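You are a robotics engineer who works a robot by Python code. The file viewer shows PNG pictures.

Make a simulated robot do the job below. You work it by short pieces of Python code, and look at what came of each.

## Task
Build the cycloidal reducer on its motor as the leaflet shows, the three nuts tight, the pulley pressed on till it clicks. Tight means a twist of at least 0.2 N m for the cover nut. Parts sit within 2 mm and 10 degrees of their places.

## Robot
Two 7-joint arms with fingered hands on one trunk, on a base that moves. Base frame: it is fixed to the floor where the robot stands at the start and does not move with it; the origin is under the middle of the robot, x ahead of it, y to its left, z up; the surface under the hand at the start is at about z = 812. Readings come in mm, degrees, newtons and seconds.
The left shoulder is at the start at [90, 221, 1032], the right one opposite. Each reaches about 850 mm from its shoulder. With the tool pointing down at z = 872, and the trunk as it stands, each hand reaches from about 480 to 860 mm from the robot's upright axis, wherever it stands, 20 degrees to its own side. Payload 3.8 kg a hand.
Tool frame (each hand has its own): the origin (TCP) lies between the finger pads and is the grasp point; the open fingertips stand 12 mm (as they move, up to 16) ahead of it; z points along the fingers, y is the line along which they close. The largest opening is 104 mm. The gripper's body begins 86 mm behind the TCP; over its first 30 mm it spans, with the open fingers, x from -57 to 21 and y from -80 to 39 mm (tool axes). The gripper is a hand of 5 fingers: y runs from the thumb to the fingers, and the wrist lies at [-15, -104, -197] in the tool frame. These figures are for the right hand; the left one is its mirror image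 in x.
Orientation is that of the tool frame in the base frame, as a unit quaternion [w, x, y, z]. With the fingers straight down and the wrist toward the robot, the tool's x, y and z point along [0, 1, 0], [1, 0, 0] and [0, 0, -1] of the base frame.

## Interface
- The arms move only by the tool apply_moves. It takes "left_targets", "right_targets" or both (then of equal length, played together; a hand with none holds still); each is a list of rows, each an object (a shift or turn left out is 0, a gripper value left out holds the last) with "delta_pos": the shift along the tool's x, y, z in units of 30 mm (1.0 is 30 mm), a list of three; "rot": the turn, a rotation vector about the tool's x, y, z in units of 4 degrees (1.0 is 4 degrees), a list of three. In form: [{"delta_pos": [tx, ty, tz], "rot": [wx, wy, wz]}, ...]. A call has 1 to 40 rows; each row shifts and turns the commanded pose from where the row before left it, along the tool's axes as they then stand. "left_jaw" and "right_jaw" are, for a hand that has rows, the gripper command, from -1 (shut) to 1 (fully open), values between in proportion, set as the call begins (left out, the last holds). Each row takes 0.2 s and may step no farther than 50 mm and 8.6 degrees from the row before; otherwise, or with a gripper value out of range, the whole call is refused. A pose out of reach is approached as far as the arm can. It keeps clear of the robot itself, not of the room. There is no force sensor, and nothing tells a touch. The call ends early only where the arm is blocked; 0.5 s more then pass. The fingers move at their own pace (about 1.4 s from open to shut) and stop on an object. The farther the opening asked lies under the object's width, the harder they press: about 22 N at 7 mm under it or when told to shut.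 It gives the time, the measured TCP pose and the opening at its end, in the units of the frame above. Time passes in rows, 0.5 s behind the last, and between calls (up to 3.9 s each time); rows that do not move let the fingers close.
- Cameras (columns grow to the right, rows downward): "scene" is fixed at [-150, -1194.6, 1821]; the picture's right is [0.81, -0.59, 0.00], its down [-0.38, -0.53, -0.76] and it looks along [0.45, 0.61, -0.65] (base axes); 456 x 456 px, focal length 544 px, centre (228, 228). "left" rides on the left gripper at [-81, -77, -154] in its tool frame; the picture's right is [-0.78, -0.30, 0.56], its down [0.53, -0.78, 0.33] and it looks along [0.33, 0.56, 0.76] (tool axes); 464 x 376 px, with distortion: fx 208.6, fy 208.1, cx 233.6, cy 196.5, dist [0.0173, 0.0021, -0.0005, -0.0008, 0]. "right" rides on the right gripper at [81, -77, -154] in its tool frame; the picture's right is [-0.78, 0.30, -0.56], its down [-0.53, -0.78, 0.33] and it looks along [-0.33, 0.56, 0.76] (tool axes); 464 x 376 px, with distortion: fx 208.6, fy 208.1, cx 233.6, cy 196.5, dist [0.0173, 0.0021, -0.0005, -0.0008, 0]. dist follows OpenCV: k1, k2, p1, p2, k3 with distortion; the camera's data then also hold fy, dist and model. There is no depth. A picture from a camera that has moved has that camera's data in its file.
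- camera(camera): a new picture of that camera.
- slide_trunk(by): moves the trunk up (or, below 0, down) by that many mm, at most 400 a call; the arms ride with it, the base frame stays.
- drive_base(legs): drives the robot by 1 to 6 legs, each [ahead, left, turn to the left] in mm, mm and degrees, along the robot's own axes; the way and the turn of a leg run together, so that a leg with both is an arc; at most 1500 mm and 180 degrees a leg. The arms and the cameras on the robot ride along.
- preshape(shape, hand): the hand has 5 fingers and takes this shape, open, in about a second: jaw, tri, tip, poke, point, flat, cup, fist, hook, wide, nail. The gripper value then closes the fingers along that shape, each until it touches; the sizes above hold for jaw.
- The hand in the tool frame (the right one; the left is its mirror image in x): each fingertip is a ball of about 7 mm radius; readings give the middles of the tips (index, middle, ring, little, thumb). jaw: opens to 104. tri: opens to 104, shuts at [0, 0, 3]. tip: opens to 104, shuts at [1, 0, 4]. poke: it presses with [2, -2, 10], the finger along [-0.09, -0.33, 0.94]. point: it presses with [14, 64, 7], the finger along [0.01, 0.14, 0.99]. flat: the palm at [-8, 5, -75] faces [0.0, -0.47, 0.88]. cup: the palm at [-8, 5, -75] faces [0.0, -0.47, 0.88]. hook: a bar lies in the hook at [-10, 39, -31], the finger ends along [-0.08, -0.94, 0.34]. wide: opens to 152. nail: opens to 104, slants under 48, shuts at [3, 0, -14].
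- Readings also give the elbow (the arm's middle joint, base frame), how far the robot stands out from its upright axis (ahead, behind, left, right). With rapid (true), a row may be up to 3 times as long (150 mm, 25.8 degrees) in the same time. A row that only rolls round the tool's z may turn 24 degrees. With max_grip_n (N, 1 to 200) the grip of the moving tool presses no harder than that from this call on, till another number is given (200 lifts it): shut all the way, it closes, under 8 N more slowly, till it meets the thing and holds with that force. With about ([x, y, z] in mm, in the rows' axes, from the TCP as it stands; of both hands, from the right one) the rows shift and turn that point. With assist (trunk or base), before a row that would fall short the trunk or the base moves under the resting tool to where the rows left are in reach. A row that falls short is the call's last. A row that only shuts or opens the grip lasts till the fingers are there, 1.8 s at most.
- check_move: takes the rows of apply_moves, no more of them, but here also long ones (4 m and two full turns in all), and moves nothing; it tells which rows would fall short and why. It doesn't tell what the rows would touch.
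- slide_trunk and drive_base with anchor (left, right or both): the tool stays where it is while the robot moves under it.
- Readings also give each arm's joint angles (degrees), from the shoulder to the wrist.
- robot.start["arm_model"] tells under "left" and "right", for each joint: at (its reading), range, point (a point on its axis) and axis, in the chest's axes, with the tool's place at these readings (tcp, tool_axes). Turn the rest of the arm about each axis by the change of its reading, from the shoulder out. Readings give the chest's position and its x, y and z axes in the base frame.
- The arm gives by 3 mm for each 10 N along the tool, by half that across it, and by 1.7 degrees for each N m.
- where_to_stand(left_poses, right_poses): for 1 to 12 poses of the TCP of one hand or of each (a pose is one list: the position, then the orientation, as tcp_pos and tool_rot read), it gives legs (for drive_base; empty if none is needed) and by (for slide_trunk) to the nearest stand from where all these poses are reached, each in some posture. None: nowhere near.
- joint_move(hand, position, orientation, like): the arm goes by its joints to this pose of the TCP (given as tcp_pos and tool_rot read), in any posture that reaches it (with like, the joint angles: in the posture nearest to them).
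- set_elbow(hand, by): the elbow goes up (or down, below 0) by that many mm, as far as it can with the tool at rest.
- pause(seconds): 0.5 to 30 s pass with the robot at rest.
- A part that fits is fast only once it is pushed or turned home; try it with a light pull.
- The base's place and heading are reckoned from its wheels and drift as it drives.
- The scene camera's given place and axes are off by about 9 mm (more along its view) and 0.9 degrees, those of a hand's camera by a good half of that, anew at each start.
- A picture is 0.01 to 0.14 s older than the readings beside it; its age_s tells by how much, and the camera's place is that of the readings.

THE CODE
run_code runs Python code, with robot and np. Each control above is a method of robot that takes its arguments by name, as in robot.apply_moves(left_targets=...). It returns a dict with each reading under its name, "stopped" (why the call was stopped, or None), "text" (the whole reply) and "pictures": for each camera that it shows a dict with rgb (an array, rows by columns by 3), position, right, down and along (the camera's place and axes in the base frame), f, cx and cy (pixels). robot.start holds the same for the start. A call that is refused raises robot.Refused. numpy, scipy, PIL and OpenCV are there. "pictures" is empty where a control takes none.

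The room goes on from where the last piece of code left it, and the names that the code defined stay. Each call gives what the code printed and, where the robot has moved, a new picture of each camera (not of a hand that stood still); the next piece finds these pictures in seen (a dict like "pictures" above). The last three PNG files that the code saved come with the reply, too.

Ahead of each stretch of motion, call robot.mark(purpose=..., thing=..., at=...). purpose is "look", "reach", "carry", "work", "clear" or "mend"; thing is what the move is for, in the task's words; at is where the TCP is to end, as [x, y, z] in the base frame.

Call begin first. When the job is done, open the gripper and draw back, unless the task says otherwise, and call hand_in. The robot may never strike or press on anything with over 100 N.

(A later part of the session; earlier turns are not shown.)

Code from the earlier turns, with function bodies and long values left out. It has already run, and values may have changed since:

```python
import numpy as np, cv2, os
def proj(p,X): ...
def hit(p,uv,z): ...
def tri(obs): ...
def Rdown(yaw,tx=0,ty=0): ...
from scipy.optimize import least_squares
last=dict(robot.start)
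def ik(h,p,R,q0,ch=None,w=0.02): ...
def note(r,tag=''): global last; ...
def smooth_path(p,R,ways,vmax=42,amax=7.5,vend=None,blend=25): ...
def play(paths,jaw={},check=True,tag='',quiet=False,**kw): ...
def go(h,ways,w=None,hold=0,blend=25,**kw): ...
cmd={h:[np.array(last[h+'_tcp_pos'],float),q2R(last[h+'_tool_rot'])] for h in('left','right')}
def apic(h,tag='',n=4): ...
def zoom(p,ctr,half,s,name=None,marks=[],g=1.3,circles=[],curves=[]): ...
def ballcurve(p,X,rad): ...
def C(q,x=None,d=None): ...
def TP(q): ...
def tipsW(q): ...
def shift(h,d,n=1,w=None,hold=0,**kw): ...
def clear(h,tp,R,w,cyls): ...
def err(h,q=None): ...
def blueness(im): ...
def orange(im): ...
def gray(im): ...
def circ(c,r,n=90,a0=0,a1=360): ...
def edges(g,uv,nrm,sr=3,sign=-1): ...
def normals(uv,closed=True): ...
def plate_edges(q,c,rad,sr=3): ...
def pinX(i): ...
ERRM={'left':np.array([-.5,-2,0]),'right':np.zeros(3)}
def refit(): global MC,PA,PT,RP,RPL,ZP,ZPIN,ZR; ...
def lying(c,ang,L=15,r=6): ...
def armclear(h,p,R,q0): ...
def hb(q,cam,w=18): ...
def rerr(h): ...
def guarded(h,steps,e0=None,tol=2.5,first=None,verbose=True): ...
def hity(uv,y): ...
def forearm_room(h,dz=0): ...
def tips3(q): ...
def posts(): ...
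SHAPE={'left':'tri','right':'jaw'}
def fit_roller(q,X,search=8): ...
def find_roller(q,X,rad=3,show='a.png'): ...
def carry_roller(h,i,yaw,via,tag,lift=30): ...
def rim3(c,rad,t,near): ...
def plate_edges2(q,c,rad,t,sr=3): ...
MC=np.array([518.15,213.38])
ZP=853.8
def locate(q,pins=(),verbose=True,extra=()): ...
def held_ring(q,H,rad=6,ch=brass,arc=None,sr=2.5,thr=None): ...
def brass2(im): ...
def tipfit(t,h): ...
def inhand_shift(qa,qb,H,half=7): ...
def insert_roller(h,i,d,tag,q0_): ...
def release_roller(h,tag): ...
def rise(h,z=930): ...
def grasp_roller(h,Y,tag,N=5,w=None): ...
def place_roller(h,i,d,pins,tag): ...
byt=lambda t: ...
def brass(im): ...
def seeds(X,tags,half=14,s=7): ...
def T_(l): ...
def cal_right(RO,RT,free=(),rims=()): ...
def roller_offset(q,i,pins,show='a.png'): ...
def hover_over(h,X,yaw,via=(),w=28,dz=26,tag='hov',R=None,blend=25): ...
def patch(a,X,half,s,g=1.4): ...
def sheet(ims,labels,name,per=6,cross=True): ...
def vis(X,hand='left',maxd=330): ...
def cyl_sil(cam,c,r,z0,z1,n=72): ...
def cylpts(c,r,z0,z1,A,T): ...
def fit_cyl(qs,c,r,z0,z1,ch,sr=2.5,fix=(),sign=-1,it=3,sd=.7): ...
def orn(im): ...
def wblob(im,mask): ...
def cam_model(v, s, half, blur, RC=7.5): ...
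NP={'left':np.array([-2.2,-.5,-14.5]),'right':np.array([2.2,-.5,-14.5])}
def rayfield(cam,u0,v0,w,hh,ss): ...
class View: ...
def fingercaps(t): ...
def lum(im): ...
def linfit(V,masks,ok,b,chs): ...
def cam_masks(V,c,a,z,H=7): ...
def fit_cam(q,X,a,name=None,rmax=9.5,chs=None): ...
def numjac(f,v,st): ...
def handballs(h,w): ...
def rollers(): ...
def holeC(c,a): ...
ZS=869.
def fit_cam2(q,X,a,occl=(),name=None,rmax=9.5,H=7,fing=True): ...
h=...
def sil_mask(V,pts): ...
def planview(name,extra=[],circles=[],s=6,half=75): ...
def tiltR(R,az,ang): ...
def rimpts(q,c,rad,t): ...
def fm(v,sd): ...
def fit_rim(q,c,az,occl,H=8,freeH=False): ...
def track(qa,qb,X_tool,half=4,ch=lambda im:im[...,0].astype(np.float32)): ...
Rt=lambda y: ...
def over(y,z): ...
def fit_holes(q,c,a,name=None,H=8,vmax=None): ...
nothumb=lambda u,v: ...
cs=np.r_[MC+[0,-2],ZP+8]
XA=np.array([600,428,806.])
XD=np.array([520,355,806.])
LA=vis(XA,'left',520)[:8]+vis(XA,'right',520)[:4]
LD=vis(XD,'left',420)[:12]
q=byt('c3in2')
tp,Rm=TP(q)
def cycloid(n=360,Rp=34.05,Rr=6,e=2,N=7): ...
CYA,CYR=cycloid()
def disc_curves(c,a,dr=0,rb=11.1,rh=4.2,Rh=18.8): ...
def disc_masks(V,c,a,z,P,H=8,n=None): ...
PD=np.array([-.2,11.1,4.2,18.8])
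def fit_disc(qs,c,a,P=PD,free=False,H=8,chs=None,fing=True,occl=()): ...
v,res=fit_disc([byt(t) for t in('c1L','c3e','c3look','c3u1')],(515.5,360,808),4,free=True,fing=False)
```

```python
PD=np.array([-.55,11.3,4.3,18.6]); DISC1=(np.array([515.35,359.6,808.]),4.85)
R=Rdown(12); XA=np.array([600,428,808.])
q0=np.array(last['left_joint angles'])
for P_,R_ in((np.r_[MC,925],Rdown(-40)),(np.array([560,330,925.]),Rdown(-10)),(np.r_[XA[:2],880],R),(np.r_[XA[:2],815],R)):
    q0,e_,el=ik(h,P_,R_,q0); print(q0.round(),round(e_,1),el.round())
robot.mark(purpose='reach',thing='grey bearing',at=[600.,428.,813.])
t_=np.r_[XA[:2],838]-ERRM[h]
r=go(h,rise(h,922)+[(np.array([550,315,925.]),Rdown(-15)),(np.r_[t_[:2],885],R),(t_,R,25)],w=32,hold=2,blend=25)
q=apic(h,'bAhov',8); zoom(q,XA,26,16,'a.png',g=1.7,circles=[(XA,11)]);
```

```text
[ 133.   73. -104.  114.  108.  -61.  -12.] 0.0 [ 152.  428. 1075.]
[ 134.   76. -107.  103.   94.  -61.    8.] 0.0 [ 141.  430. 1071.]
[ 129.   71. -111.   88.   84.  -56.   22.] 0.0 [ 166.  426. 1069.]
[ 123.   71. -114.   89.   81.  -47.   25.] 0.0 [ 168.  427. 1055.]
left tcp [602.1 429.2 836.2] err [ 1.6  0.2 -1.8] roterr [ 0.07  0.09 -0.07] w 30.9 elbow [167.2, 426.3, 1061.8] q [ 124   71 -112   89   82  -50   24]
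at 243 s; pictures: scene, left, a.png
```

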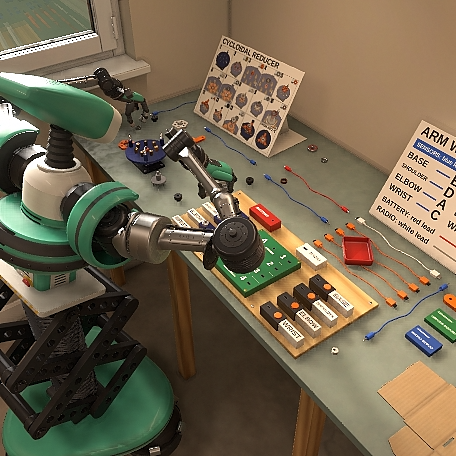

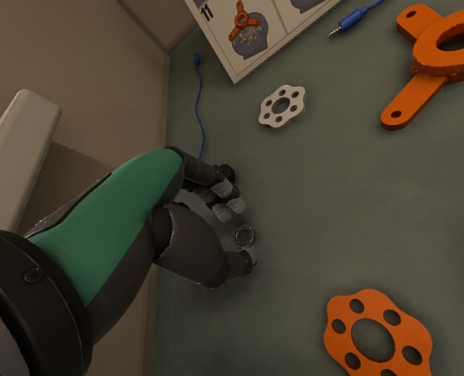

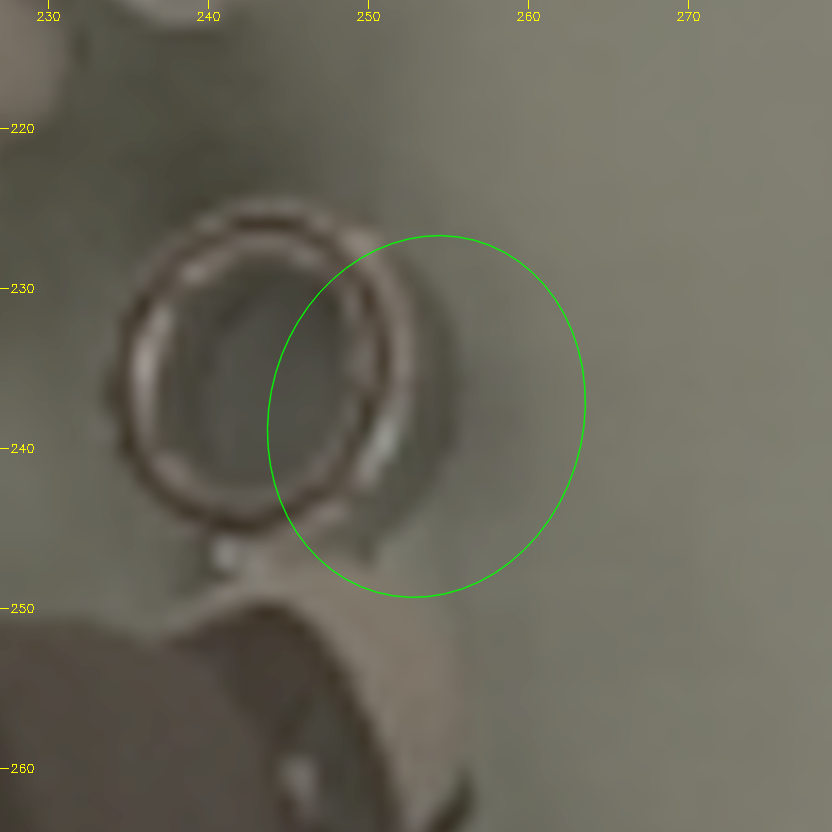

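```python
def ring_masks(V,c,z,radii,H=None,n=None,harm=True):
    X,Y=V.on(z,c,n); X=X-c[0]; Y=Y-c[1]; r=np.hypot(X,Y)+1e-6; cs=[V.st(k-r) for k in radii]; out=[cs[0]]
    for i in range(1,len(radii)):
        m=cs[i]-cs[i-1]; out.append(m)
        if harm and i!=2: out+=[m*X/r,m*Y/r,m*(X*X-Y*Y)/r**2,m*X*Y/r**2]
    if H: out.append(V.cyl(c,radii[-1],z-H,z)*(1-cs[-1]))
    return out+[X/20,Y/20]
BR_=[7.7,8.9,9.9,11.05]
def fit_ring(q,c,radii=BR_,H=7,free=False,occl=(),good=None,name=None,grow=1.,rmin=0,rmax=None,ch=lum,fing=True):
    V=View(q,np.array(c,float),radii[-1]+5); occ=V.fingers(grow) if fing else np.zeros((V.h,V.w),bool); b=.55 if q['hand']=='left' else .95
    for c_,r_,z0,z1 in occl: occ|=V.down(V.cyl(c_,r_,z0,z1),.3)>.1
    if good: occ|=~good(*np.meshgrid(np.arange(V.w)+V.u0,np.arange(V.h)+V.v0))
    g=np.sqrt(ch(V.im).clip(0))*10; v=np.r_[c[:2],radii,H] if free else np.array(c[:2],float)
    for it in range(2):
        X,Y=V.on(c[2]); rr=np.hypot(X-v[0],Y-v[1])
        ok=(V.down(V.cyl(v[:2],radii[-1]+1.5,c[2]-H,c[2]) if rmax is None else rr<rmax,.3)>.5)&~occ&(V.down(rr>rmin,.2)>.5)
        f=lambda v:linfit(V,ring_masks(V,v[:2],c[2],v[2:-1] if free else radii,v[-1] if free else H),ok,b,[g])
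        r=least_squares(f,v,jac=lambda v:numjac(f,v,[.1]*6+[.3]),loss='soft_l1',f_scale=3,max_nfev=20); v=r.x
    cc=np.r_[v[:2],c[2]]
    if name: zoom(q,cc,24,17,name,g=1.7,circles=[(cc,k) for k in(v[2:-1] if free else radii)]+[(cc-[0,0,v[-1] if free else H],radii[-1])])
    return (np.r_[cc,v[2:]] if free else cc),np.sqrt(np.mean(r.fun**2))
X=hit(C(q),(243.3,235.3),807); print(X); v,res=fit_ring(q,X,free=True,name='a.png',good=lambda u,v:v<245); print(v.round(2),res)
XA=v[:3]
L=[a for a in vis(XA,'left',520) if a['tag'] in('m2','c3look','m1','m4','leaflet')]+[byt('c1p'),byt('p6in2')]
ims=[]
for a in L:
    ims.append(zoom(a,XA,14,10,g=1.9,circles=[(np.r_[hit(C(q),proj(C(q),XA),z)],9.4) for z in(807,)]))
sheet(ims,['     '+a['tag'] for a in L],'b.png',per=4,cross=False)
for a in L:
    if a['tag'] in('m2','c3look','c1p','p6in2'):
        c2,res=fit_ring(a,XA,fing=False); X3,e_=tri([(C(q),proj(C(q),XA)),(C(a),proj(C(a),c2))]); print(a['tag'],c2.round(1),X3.round(1),e_)
```

```text
[605.96468104 439.21196429 807.        ]
[606.03 439.74 807.     8.51   9.14  11.21   9.42  11.14] 4.2261714453536285
m2 [606.9 440.4 807. ] [605.6 438.8 808.5] [array([ 0.1, -0.1]), array([-0. ,  0.1])]
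c3look [607.  441.1 807. ] [605.4 439.  808.5] [array([-0. ,  0.1]), array([ 0. , -0.1])]
c1p [606.9 440.3 807. ] [605.3 438.8 808.8] [array([-0.,  0.]), array([0., 0.])]
p6in2 [606.5 440.5 807. ] [605.5 439.2 808.2] [array([-0.1,  0.1]), array([0.1, 0.1])]
at 243 s; pictures: a.png, b.png
```

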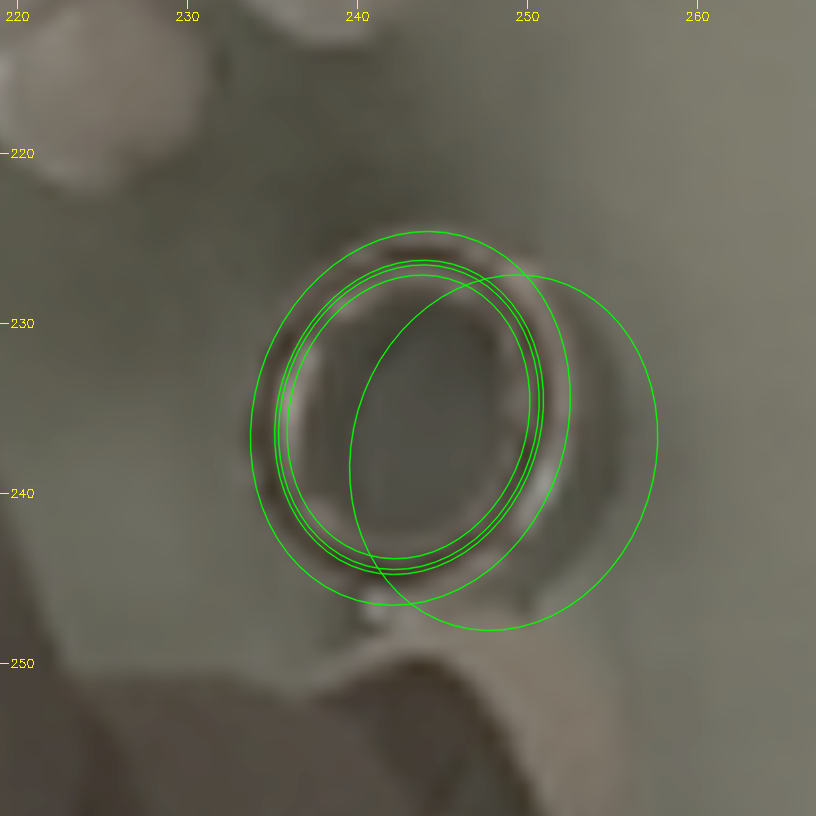

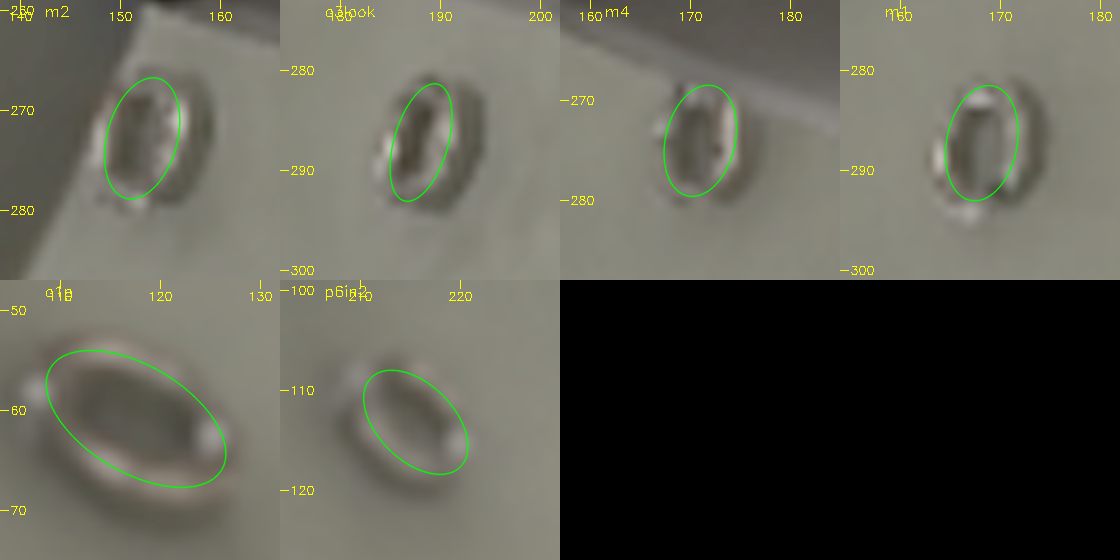

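```python
BR_=[7.8,9.0,10.1,11.1]; ZB=808.3
XA,res=fit_ring(q,hit(C(q),(243.3,235.3),ZB),BR_,good=lambda u,v:v<245); print(XA)
R=tiltR(Rdown(12),192,.5); e=err(h)*.5+np.array([0,-.5,-.3]); print(e)
tgt=np.r_[(XA-R@np.array([0,.3,0]))[:2],816.5]-e
go(h,[(np.r_[tgt[:2],826],R,12),(tgt,R,8)],w=27,hold=1,blend=5,check=False)
q=apic(h,'bAg',6); tp,Rm=TP(q); c,res=fit_ring(q,XA,BR_,name='a.png'); print(c,res,(Rm.T@(c-tp)).round(2),tp,q['tips'][[0,1,4]].tolist())
```

```text
[605.66326509 439.08289688 808.3       ]
[ 0.83751372 -0.3474636  -1.57512291]
left tcp [603.8 440.8 817.3] err [-0.7  1.4 -0.8] roterr [ 0.04 -0.07 -0.07] w 26.2 elbow [172.8, 425.8, 1056.5] q [ 122   71 -113   87   82  -47   22]
[604.66311189 439.28613449 808.3       ] 5.264685196672898 [-0.84  0.36  8.92] [604.04938992 440.00887043 817.21322698] [[-9.4, 20.9, 4.5], [9.0, 20.7, 4.3], [0.3, -20.6, 2.9]]
at 244 s; pictures: scene, left, a.png
```

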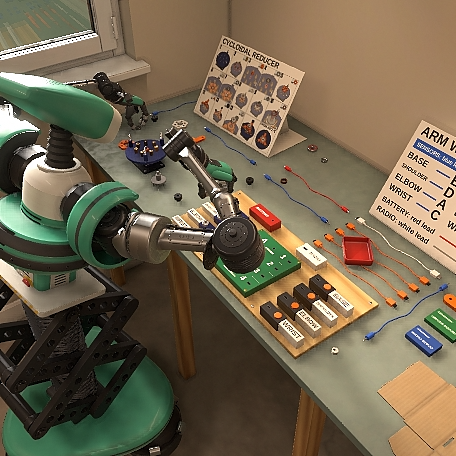

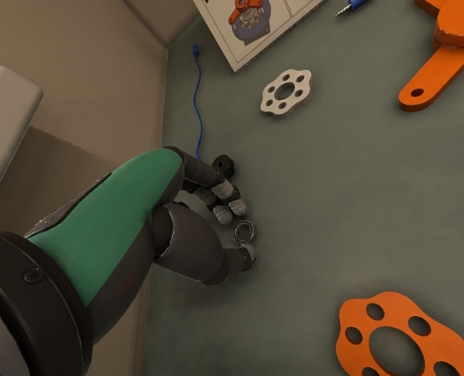

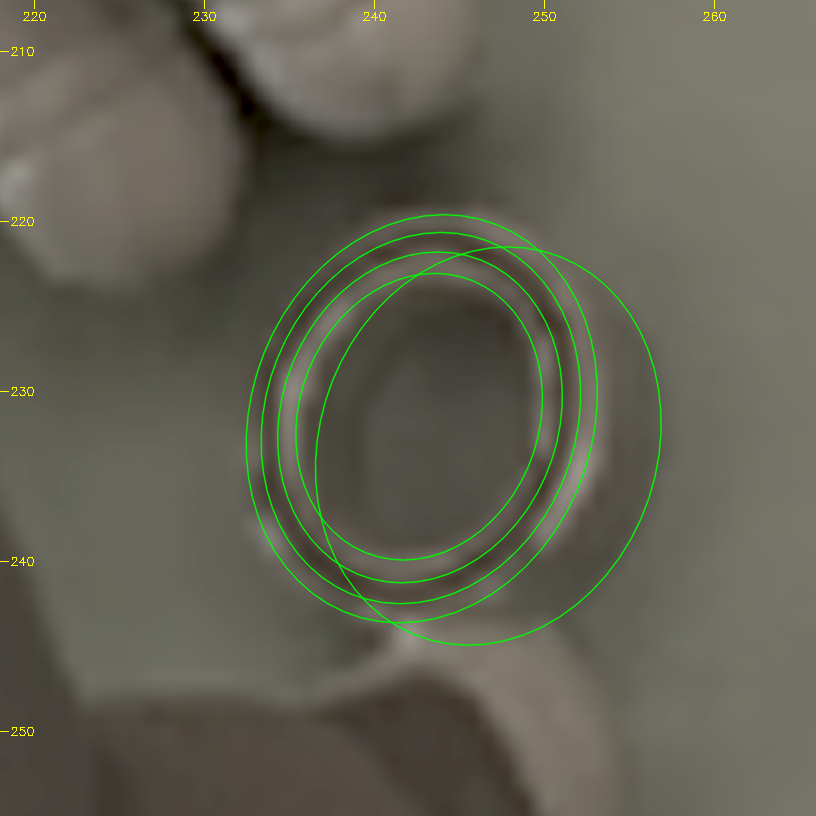

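```python
d=Rm@np.array([-.6,0,0]); d[2]=-4.6
shift(h,d,n=2); e1=rerr(h)[2]
if e1<-.2: shift(h,(0,0,-1.2))
shift(h,(0,0,0),w=0,hold=5,max_grip_n=2)
qh=apic(h,'bAh',6); tp,Rm=TP(qh); c,res=fit_ring(qh,c,BR_); HB=Rm.T@(c-tp); print(c,res,HB.round(2),tp,qh['tips'][[0,1,4]].tolist(),tipfit(qh['tips'],h))
robot.mark(purpose='carry',thing='grey bearing',at=[float(MC[0]),float(MC[1]-2),872.])
shift(h,(0,0,12),n=3)
q=apic(h,'bAu',6); tp,Rm=TP(q); c,res=fit_ring(q,tp+Rm@HB,BR_,name='a.png'); print(res,(Rm.T@(c-tp)).round(2),q['tips'][[0,1,4]].tolist())
```

```text
left tcp [605.7 440.5 813.6] err [1.  1.7 0.1] roterr [ 0.04 -0.07 -0.07] w 26.2 elbow [167.9, 426.0, 1053.1] q [ 122   71 -113   87   82  -46   22]
left tcp [603.8 440.4 814.3] err [-0.9  1.6  0.8] roterr [ 0.04 -0.07 -0.07] w 14.2 elbow [167.9, 426.0, 1053.1] q [ 122   71 -113   87   82  -46   23]
[604.70719975 439.51860746 808.3       ] 5.279576086777097 [-0.27 -0.22  6.07] [604.7964608  439.81119456 814.36935456] [[-9.1, 14.7, 5.1], [9.3, 13.5, 4.1], [0.3, -16.3, 2.3]] [-0.80055802  0.2914437  16.62790522]
left tcp [603.1 438.9 826.1] err [-1.6  0.1  0.6] roterr [ 0.04 -0.07 -0.07] w 4.3 elbow [166.4, 428.0, 1054.8] q [ 122   71 -112   87   82  -48   22]
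10.21156278806638 [-0.08 -0.59  6.06] [[-9.4, 7.6, 3.9], [8.6, 9.8, 4.1], [-0.2, -11.6, 3.7]]
at 248 s; pictures: scene, left, a.png
```

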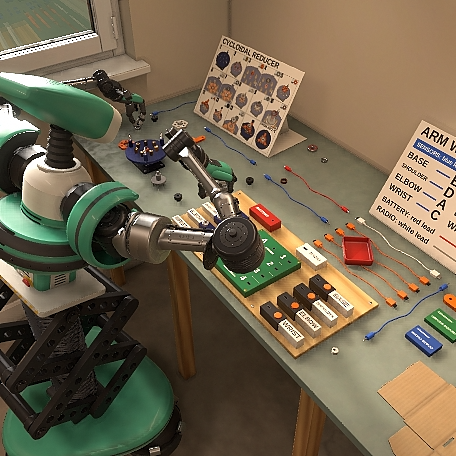

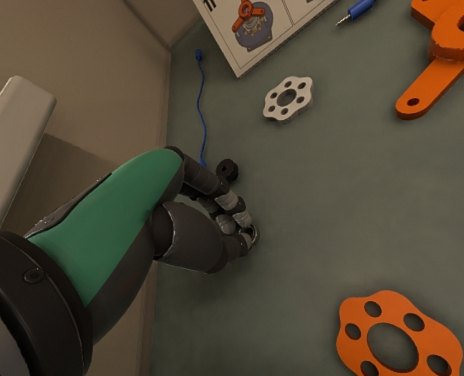

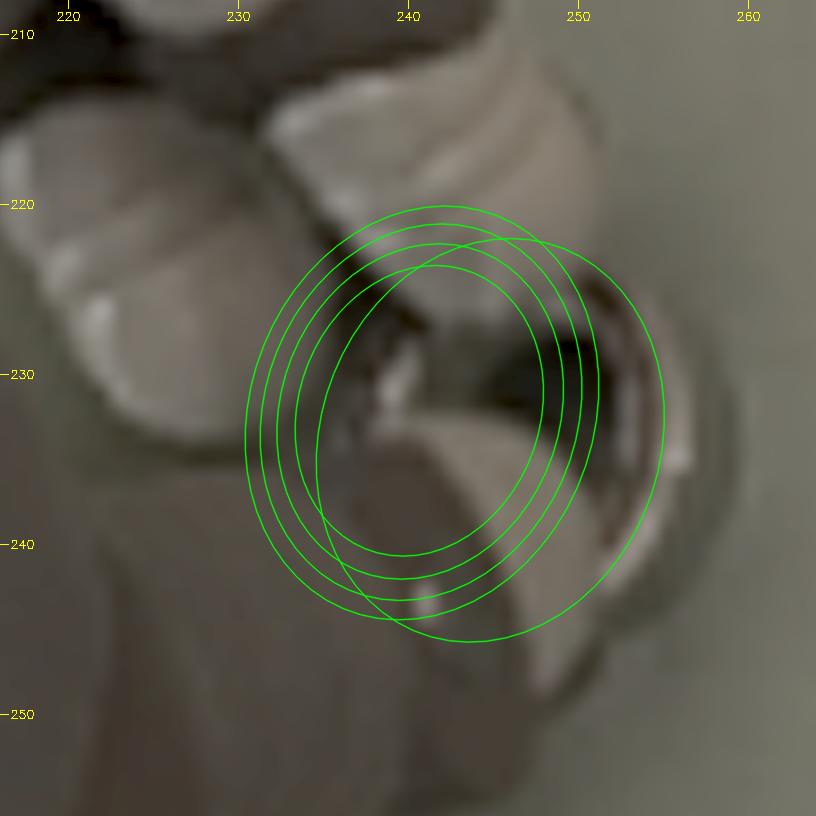

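```python
robot.mark(purpose='mend',thing='grey bearing',at=[605.,440.,794.])
p0,R0_=cmd[h]; R=tiltR(Rdown(12),192,1.0)
play({h:[(p0+[0,0,6],R)]},jaw={h:20},check=False,quiet=True)
note(robot.preshape(shape='nail',hand=h)); SHAPE[h]='nail'
q=apic(h,'bA2',6); tp,Rm=TP(q); c,res=fit_ring(q,XA,BR_,name='a.png'); print(c,res,tp,err(h))
```

```text
[605.31281907 440.32609966 808.3       ] 4.210465869258767 [603.41552591 438.14128833 833.43290903] [-1.24045475 -0.63958299  1.95778612]
at 251 s; pictures: scene, left, a.png
```

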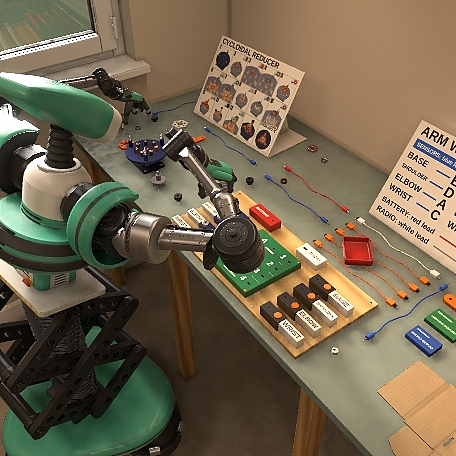

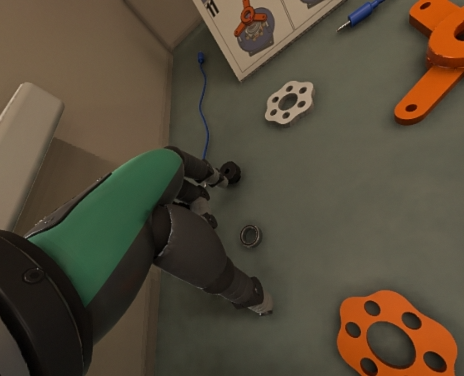

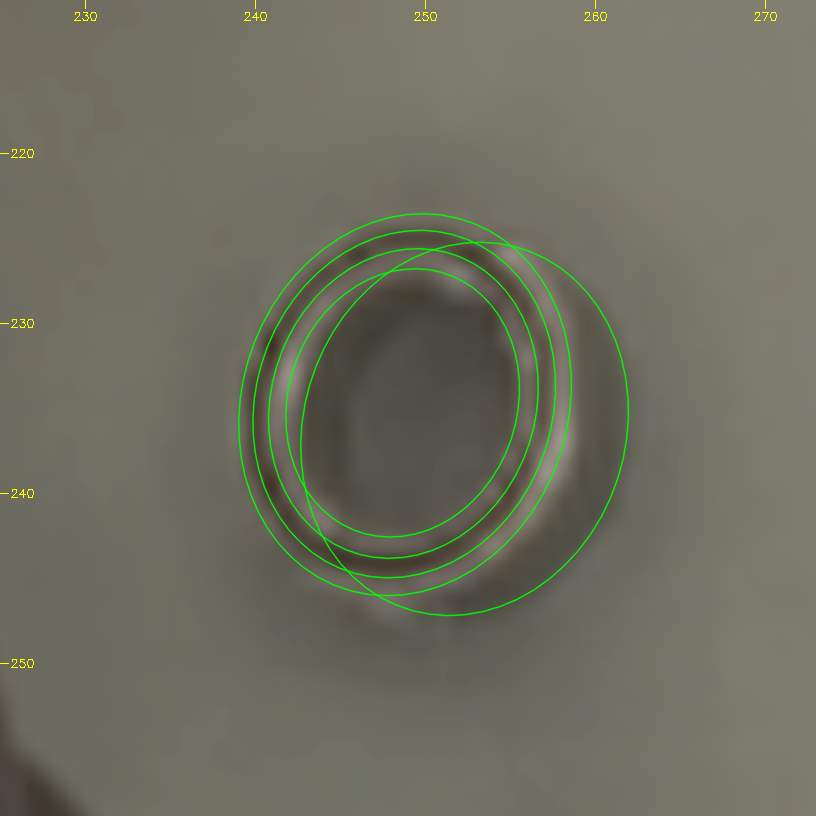

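```python
XA=c; NP['left']=np.array([-2.4,-.7,-14.5]); e=np.array([-.7,.6,.3])
tgt=np.r_[(XA-R@NP[h])[:2],797.5]-e; p0=cmd[h][0]
play({h:[(p0+(tgt-p0)*k,R) for k in(.03,.1,.25,.5,.75,.92,1,1)]},jaw={h:31},check=False,max_grip_n=5)
q=apic(h,'bA2g',6); tp,Rm=TP(q); c,res=fit_ring(q,XA,BR_); print(c,res,(Rm.T@(c-tp)).round(2),tp,q['tips'][[0,4]].tolist())
zoom(q,c,34,12,'a.png',g=1.8,marks=tipsW(q),circles=[(c,11.1)]);
```

```text
left tcp [605.2 440.5 798.2] err [-1.2 -1.8  1. ] roterr [-0.07  0.42 -0.07] w 30.8 elbow [174.8, 427.6, 1052.9] q [ 122   70 -116   86   82  -44   23]
[603.93814617 439.42792085 808.3       ] 5.271449062918559 [ -0.97  -1.51 -10.83] [605.33087148 440.7129341  797.48980073] [[-1.1, 22.5, -13.7], [-2.2, -22.6, -14.8]]
at 255 s; pictures: scene, left, a.png
```

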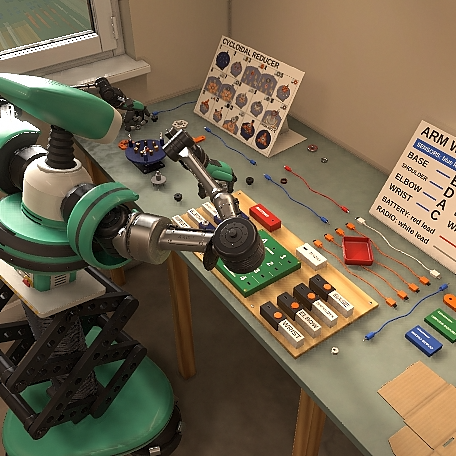

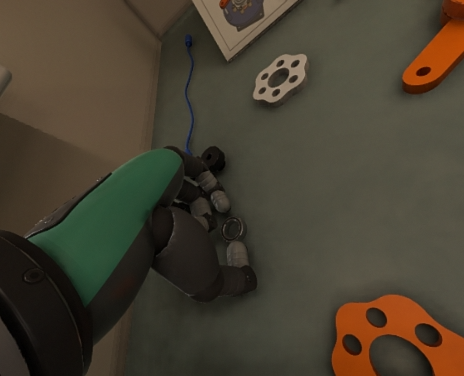

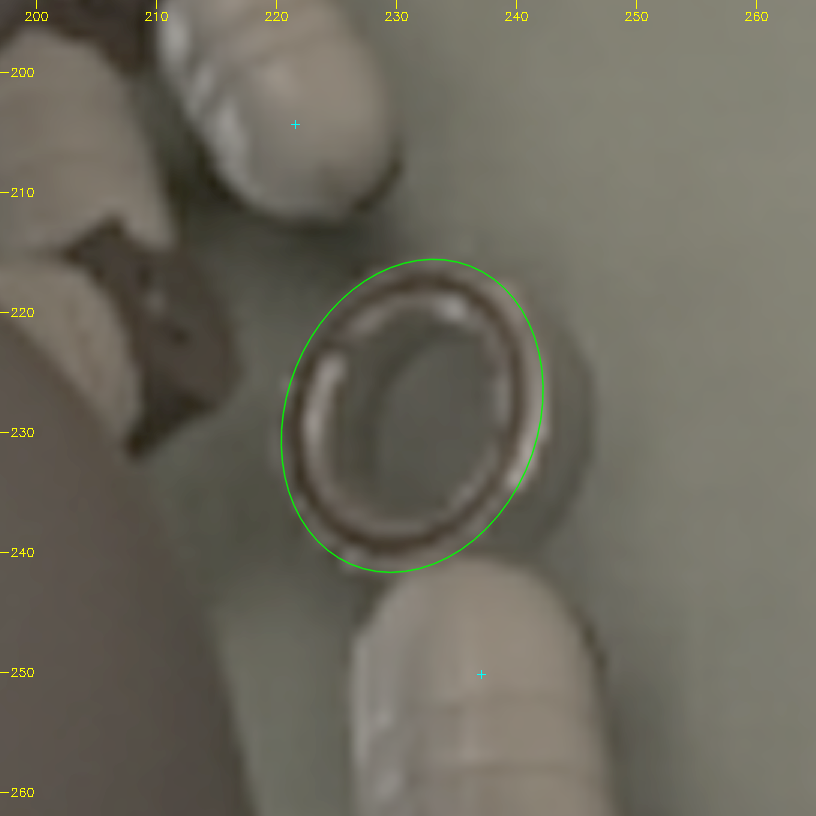

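```python
d=Rm@np.array([1.1,-.5,0]); d[2]=-4.4
shift(h,d,n=2); print([last['left_fingertips'][i] for i in(0,4)])
q=apic(h,'bA2g2',4); tp,Rm=TP(q); c,res=fit_ring(q,c,BR_); ct_=Rm.T@(c-tp); print(ct_.round(2),tp)
d=Rm@np.array([ct_[0]+2.1,0,0])*[1,1,0] if abs(ct_[0]+2.1)>1.2 else np.zeros(3)
shift(h,d,w=0,hold=5,max_grip_n=2.5)
qh=apic(h,'bA2h',6); tp,Rm=TP(qh); c,res=fit_ring(qh,c,BR_); HB=Rm.T@(c-tp); print(res,HB.round(2),tp,qh['tips'][[0,4]].tolist())
zoom(qh,c,34,12,'a.png',g=1.8,marks=tipsW(qh),circles=[(c,11.1)]);
```

```text
left tcp [605.5 441.9 793.8] err [-0.2 -1.3  1. ] roterr [-0.07  0.42 -0.07] w 31.1 elbow [171.2, 425.6, 1051.2] q [ 122   70 -116   86   82  -43   23]
[[-1.1, 22.5, -13.7], [-2.2, -22.6, -14.8]]
[ -2.24  -0.11 -14.7 ] [604.4857409  441.5412556  793.59774901]
left tcp [605.4 441.7 794.3] err [-0.3 -1.5  1.5] roterr [-0.07  0.42 -0.07] w 17.4 elbow [171.2, 425.6, 1051.2] q [ 122   70 -116   86   82  -43   23]
5.856778863804145 [ -1.91  -1.03 -14.21] [604.41263685 441.38042279 794.10153283] [[-2.8, 15.6, -12.9], [-2.3, -17.6, -14.8]]
at 258 s; pictures: scene, left, a.png
```

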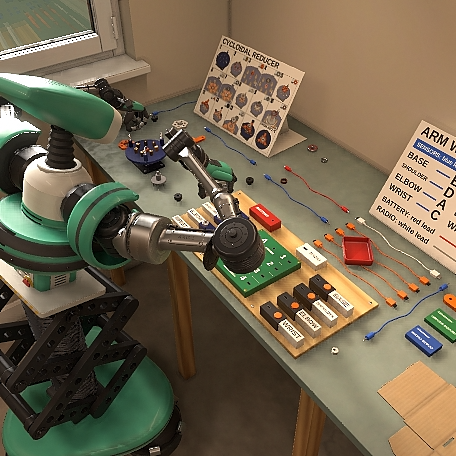

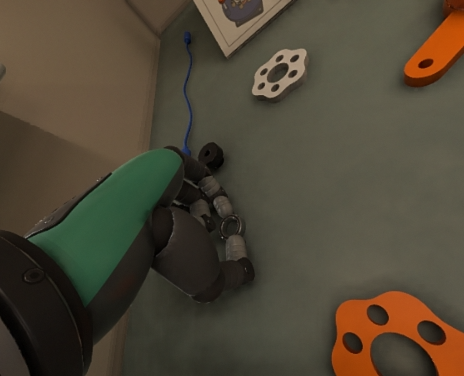

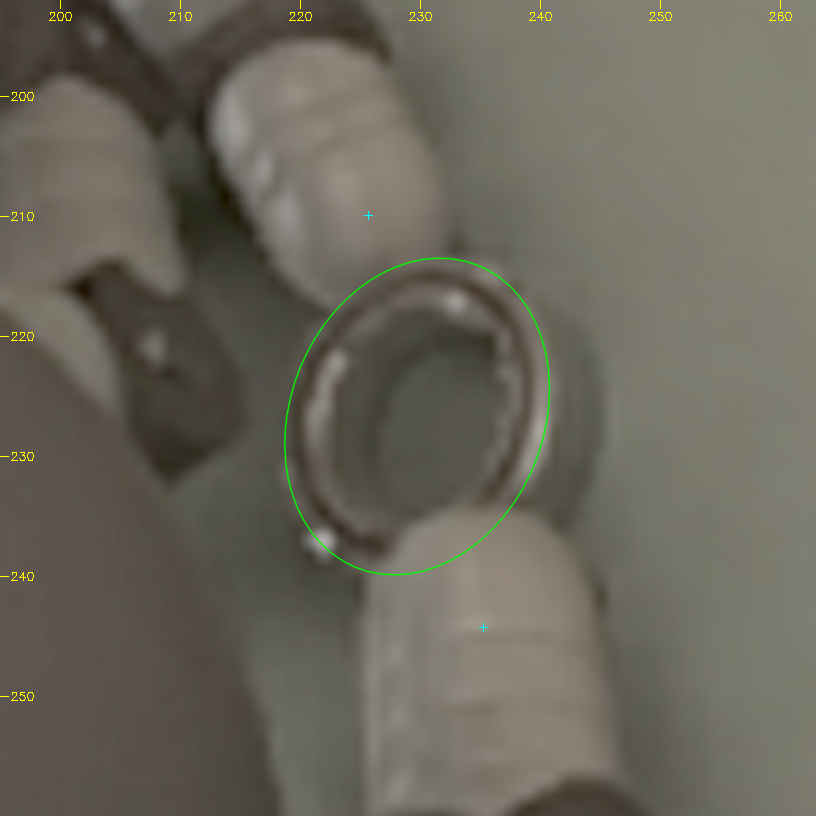

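```python
robot.mark(purpose='carry',thing='grey bearing',at=[float(MC[0]),float(MC[1]-2),855.])
shift(h,(0,0,18),n=3)
q=apic(h,'bA2u',8); tp,Rm=TP(q); c,res=fit_ring(q,tp+Rm@HB,BR_); print(res,(Rm.T@(c-tp)).round(2),q['tips'][[0,4]].tolist())
sheet([zoom(a_,(231,227),22,14,g=1.9) for a_ in(qh,q)],['     grip','     lifted'],'a.png',per=2,cross=False)
```

```text
left tcp [605.9 443.4 811.5] err [0.2 0.2 0.7] roterr [-0.07  0.42 -0.07] w 17.3 elbow [173.0, 426.3, 1054.2] q [ 123   70 -115   86   83  -46   22]
5.852810575331188 [ -2.26  -1.48 -14.22] [[-2.8, 15.6, -12.9], [-2.3, -17.6, -14.8]]
at 259 s; pictures: scene, left, a.png
```

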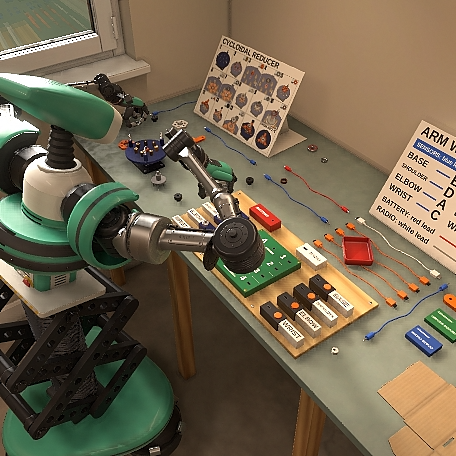

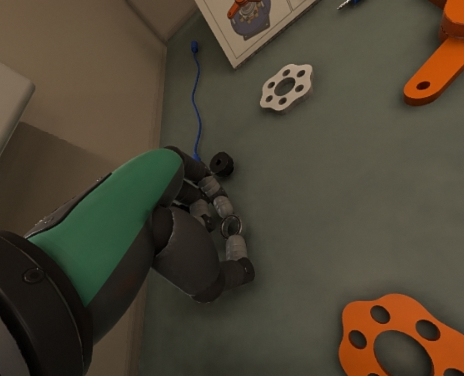

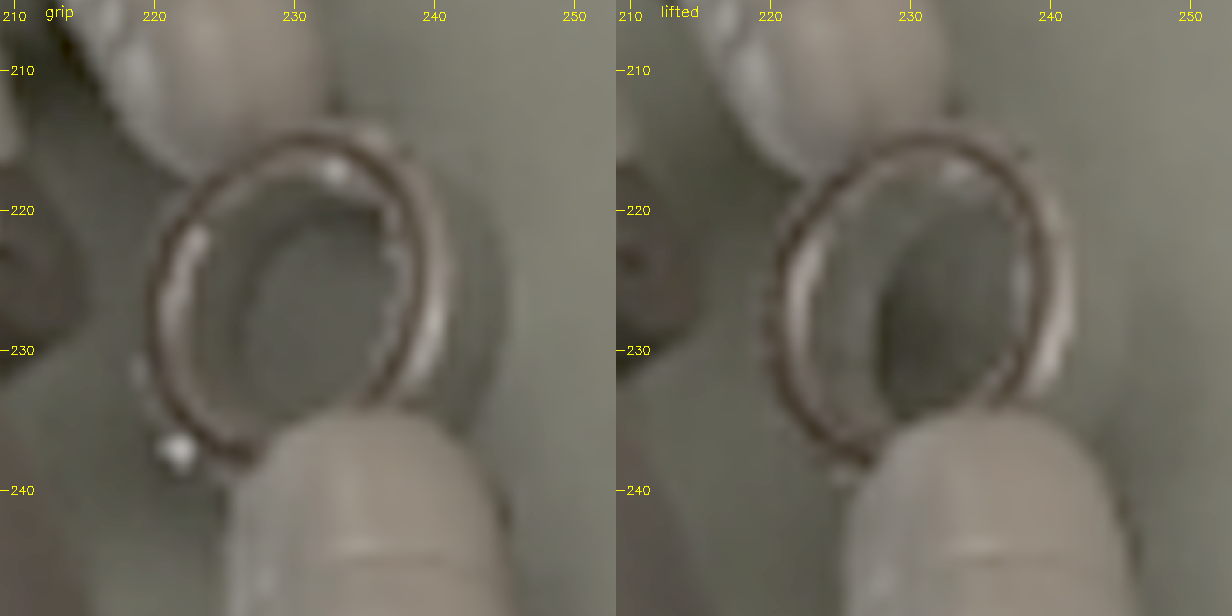

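```python
HB=np.array([-1.9,-1.05,-13.5]); CC1=np.r_[MC+2*np.array([np.cos(np.radians(-90.7)),np.sin(np.radians(-90.7))]),ZP+8]
Rb=lambda y:tiltR(Rdown(y),y+180,1.0)
for y in(-50,-44,-39,-34,-20,-13,0,4,8,12,16):
    R=Rb(y); print(y,[round(float(clear(h,CC1+[0,0,7.5+dz]-R@HB,R,19,rollers())),1) for dz in(2,0,-2,-4)],round(float(clear(h,CC1+[0,0,5]-R@HB,R,28,posts())),1))
def slow(h,ways,v=24,hold=2,blend=25,**kw):
    path=smooth_path(*cmd[h],[(w_[0],w_[1],min(v,w_[2]) if len(w_)>2 else v) for w_ in ways],amax=5.5,blend=blend)
    return play({h:path+[path[-1]]*hold},**kw)
R=Rb(8); t_=CC1+[0,0,7.5+9]-R@HB-ERRM[h]
slow(h,[(np.array([596,415,850.]),Rb(11)),(np.array([570,345,908.]),Rb(10)),(np.r_[t_[:2],908],R),(t_,R,12)],blend=20)
q=apic(h,'bAp',8); locate(q); tp,Rm=TP(q); c,res=fit_ring(q,tp+Rm@HB,BR_,H=0.1,rmin=7.5,rmax=11); print(res,(Rm.T@(c-tp)).round(2),q['tips'][[0,4]].tolist(),'off',(c-CC1-[0,0,7.5]).round(2))
zoom(q,c,34,12,'a.png',g=1.6,marks=tipsW(q),circles=[(c,9.55),(CC1,7.5)]);
```

```text
-50 [0.4, -1.3, -2.8, -4.0] -1.7
-44 [0.7, -0.7, -2.2, -3.7] 0.6
-39 [0.3, -1.3, -2.6, -4.4] 3.9
-34 [-0.2, -1.7, -3.3, -4.6] 7.9
-20 [-1.9, -3.9, -5.8, -7.5] 12.6
-13 [-1.8, -3.8, -5.7, -7.3] 9.9
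0 [0.1, -1.5, -3.1, -4.3] 3.9
4 [1.3, -0.1, -1.4, -2.3] 3.4
8 [1.8, 0.4, -1.2, -2.4] 3.7
12 [0.8, -0.5, -1.7, -3.0] 4.8
16 [-0.4, -1.9, -3.2, -4.2] 6.5
left tcp [518.4 213.3 864.6] err [-1.2 -1.1 -0.2] roterr [0.09 0.03 0.03] w 17.3 elbow [157.7, 425.1, 1072.3] q [ 131   72 -111  130   65  -67   62]
locate [-0.24  0.55  0.41 -0.02 -0.05  0.  ] rim pts 93 med 0.12 pins []
8.958071859169479 [ -1.93  -0.87 -13.5 ] [[-2.8, 15.6, -12.9], [-2.3, -17.6, -14.8]] off [-0.58  0.29  9.98]
at 262 s; pictures: scene, left, a.png
```

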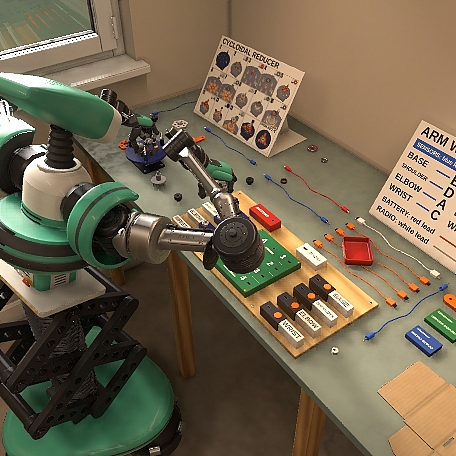

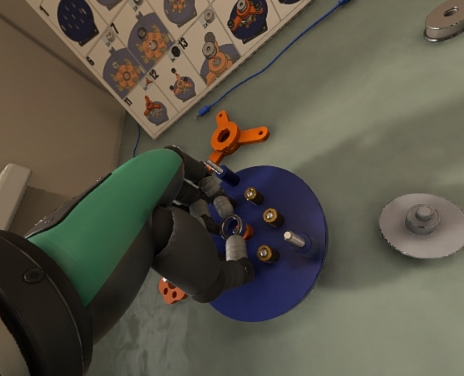

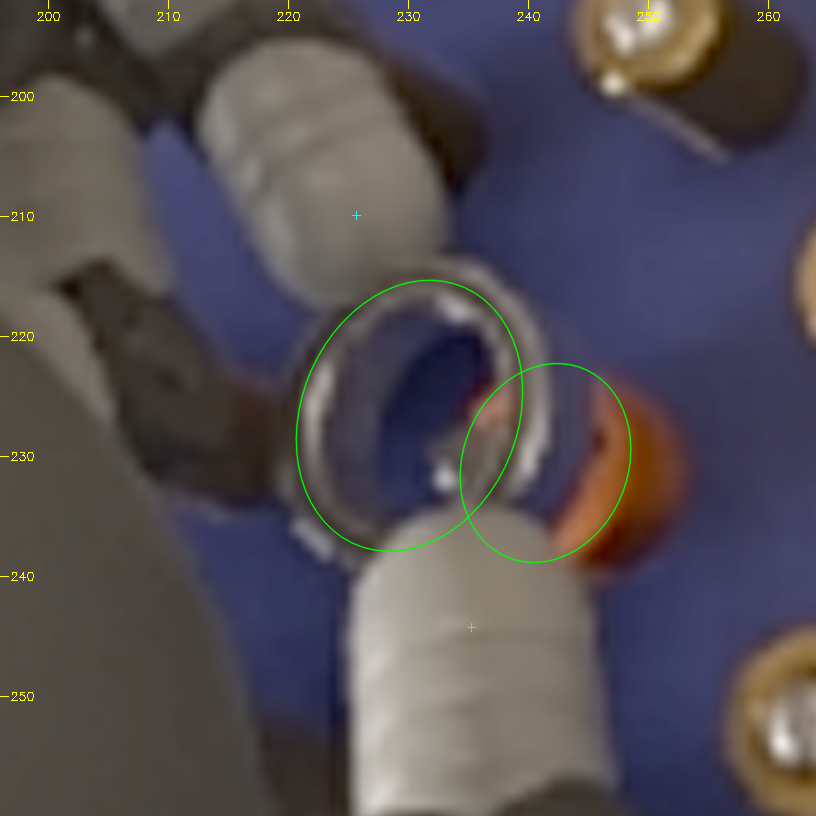

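```python
HB=np.array([-1.92,-.95,-13.5]); off=tp+Rm@HB-CC1-[0,0,7.5]
shift(h,(-off[0],-off[1],1.6-off[2]),n=2,hold=1)
q=apic(h,'bAp2',8); locate(q); tp,Rm=TP(q); c,res=fit_ring(q,tp+Rm@HB,BR_,H=0.1,rmin=7.5,rmax=11); off=tp+Rm@HB-CC1-[0,0,7.5]; print(res,(Rm.T@(c-tp)).round(2),q['tips'][[0,4]].tolist(),'off',off.round(2))
zoom(q,c,34,12,'a.png',g=1.6,marks=tipsW(q),circles=[(c,9.55),(CC1,7.5)]);
```

```text
left tcp [519.  212.2 861.1] err [-1.3 -2.   4.7] roterr [ 0.29 -0.44  0.03] w 17.6 elbow [161.2, 428.0, 1071.5] q [ 130   72 -111  130   63  -66   62]
locate [ 0.06  0.05 -0.77 -0.02 -0.06 -0.  ] rim pts 93 med 0.15 pins []
7.911288907549284 [ -1.98  -1.13 -13.5 ] [[-2.7, 14.5, -14.5], [-2.3, -17.6, -14.8]] off [-0.01 -1.09  4.29]
at 263 s; pictures: scene, left, a.png
```

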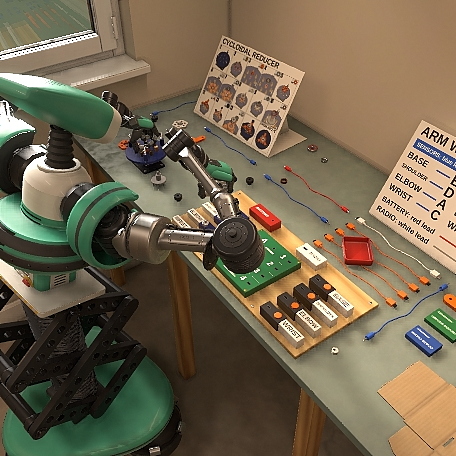

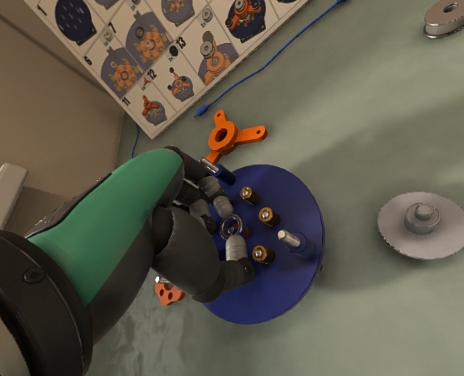

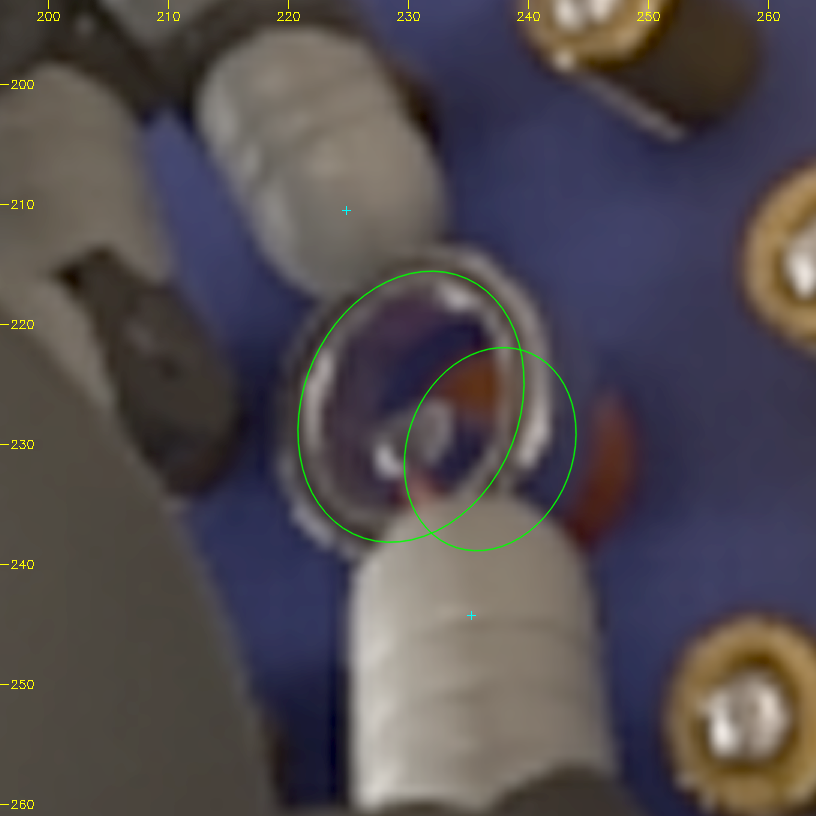

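```python
qa=byt('bAp')
def hb_curves(q,w):
    tp,Rm=TP(q); B=handballs(q['hand'],w); return [ballcurve(C(q),tp+Rm@b[:3],b[3]) for b in B[[0,6,13,14,20,27,28,34,35,41]]]
cy=[(np.r_[c_,z-1],3) for c_,r_,z in posts()[3:]]+[(pinX(i),6) for i in range(7)]
sheet([zoom(a_,(215,210),(48,72),7,g=1.9,circles=cy,curves=hb_curves(a_,19) if k else []) for k,a_ in enumerate((qa,q))],['     before','     blocked'],'a.png',per=2,cross=False)
for c_,r_,z in posts()[3:]: print('stud',(Rm.T@(np.r_[c_,z-1]-tp)).round(1))
for i in range(7): print('roller',i,(Rm.T@(pinX(i)-tp)).round(1))
print(qa['tips'].tolist(),q['tips'].tolist())
```

```text
Traceback (most recent call last):
  File "code163", line 3, in hb_curves
    tp,Rm=TP(q); B=handballs(q['hand'],w); return [ballcurve(C(q),tp+Rm@b[:3],b[3]) for b in B[[0,6,13,14,20,27,28,34,35,41]]]
                                                   ~~~~~~~~~^^^^^^^^^^^^^^^^^^^^^^^
  File "code15", line 40, in ballcurve
    c=C(p); d=X-c['position']; d/=np.linalg.norm(d); e=np.cross(d,[0,0,1]); e/=np.linalg.norm(e); f=np.cross(d,e)
  File "code18", line 9, in C
    if 'pose' not in q: q['pose']=toolpose(q)
                                  ~~~~~~~~^^^
  File "code18", line 5, in toolpose
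    c,M=NOM[q['hand']]; Rt=camR(q).T@M; tp=q['position']-Rt@c
            ~^^^^^^^^
KeyError: 'hand'
at 263 s; pictures: none, as the robot has not moved
```

```python
def hb_curves(q,w):
    tp,Rm=TP(q); B=handballs(q['hand'],w); return [ballcurve(q,tp+Rm@b[:3],b[3]) for b in B[[0,6,13,14,20,27,28,34,35,41]]]
sheet([zoom(a_,(215,210),(48,72),7,g=1.9,circles=cy,curves=hb_curves(a_,19) if k else []) for k,a_ in enumerate((qa,q))],['     before','     blocked'],'a.png',per=2,cross=False)
for c_,r_,z in posts()[3:]: print('stud',(Rm.T@(np.r_[c_,z-1]-tp)).round(1))
for i in range(7): print('roller',i,(Rm.T@(pinX(i)-tp)).round(1))
print(qa['tips'].tolist(),q['tips'].tolist())
```

```text
stud [ -7.2  60.3 -38.1]
stud [ 57.5 -22.5 -40.1]
stud [-46.6 -37.1 -40.8]
roller 0 [ 3.6 33.4 -8.4]
roller 1 [-23.9  22.5  -8.7]
roller 2 [-32.5  -5.8  -9.5]
roller 3 [-15.8 -30.1 -10.1]
roller 4 [ 13.7 -32.2 -10.1]
roller 5 [ 33.7 -10.5  -9.5]
roller 6 [29.2 18.7 -8.7]
[[-2.8, 15.6, -12.9], [9.4, -4.7, -52.2], [24.3, -5.8, -59.6], [36.4, -7.6, -66.0], [-2.3, -17.6, -14.8]] [[-2.7, 14.5, -14.5], [9.4, -4.7, -52.2], [24.3, -5.8, -59.6], [36.4, -7.6, -66.0], [-2.3, -17.6, -14.8]]
at 263 s; pictures: a.png
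```

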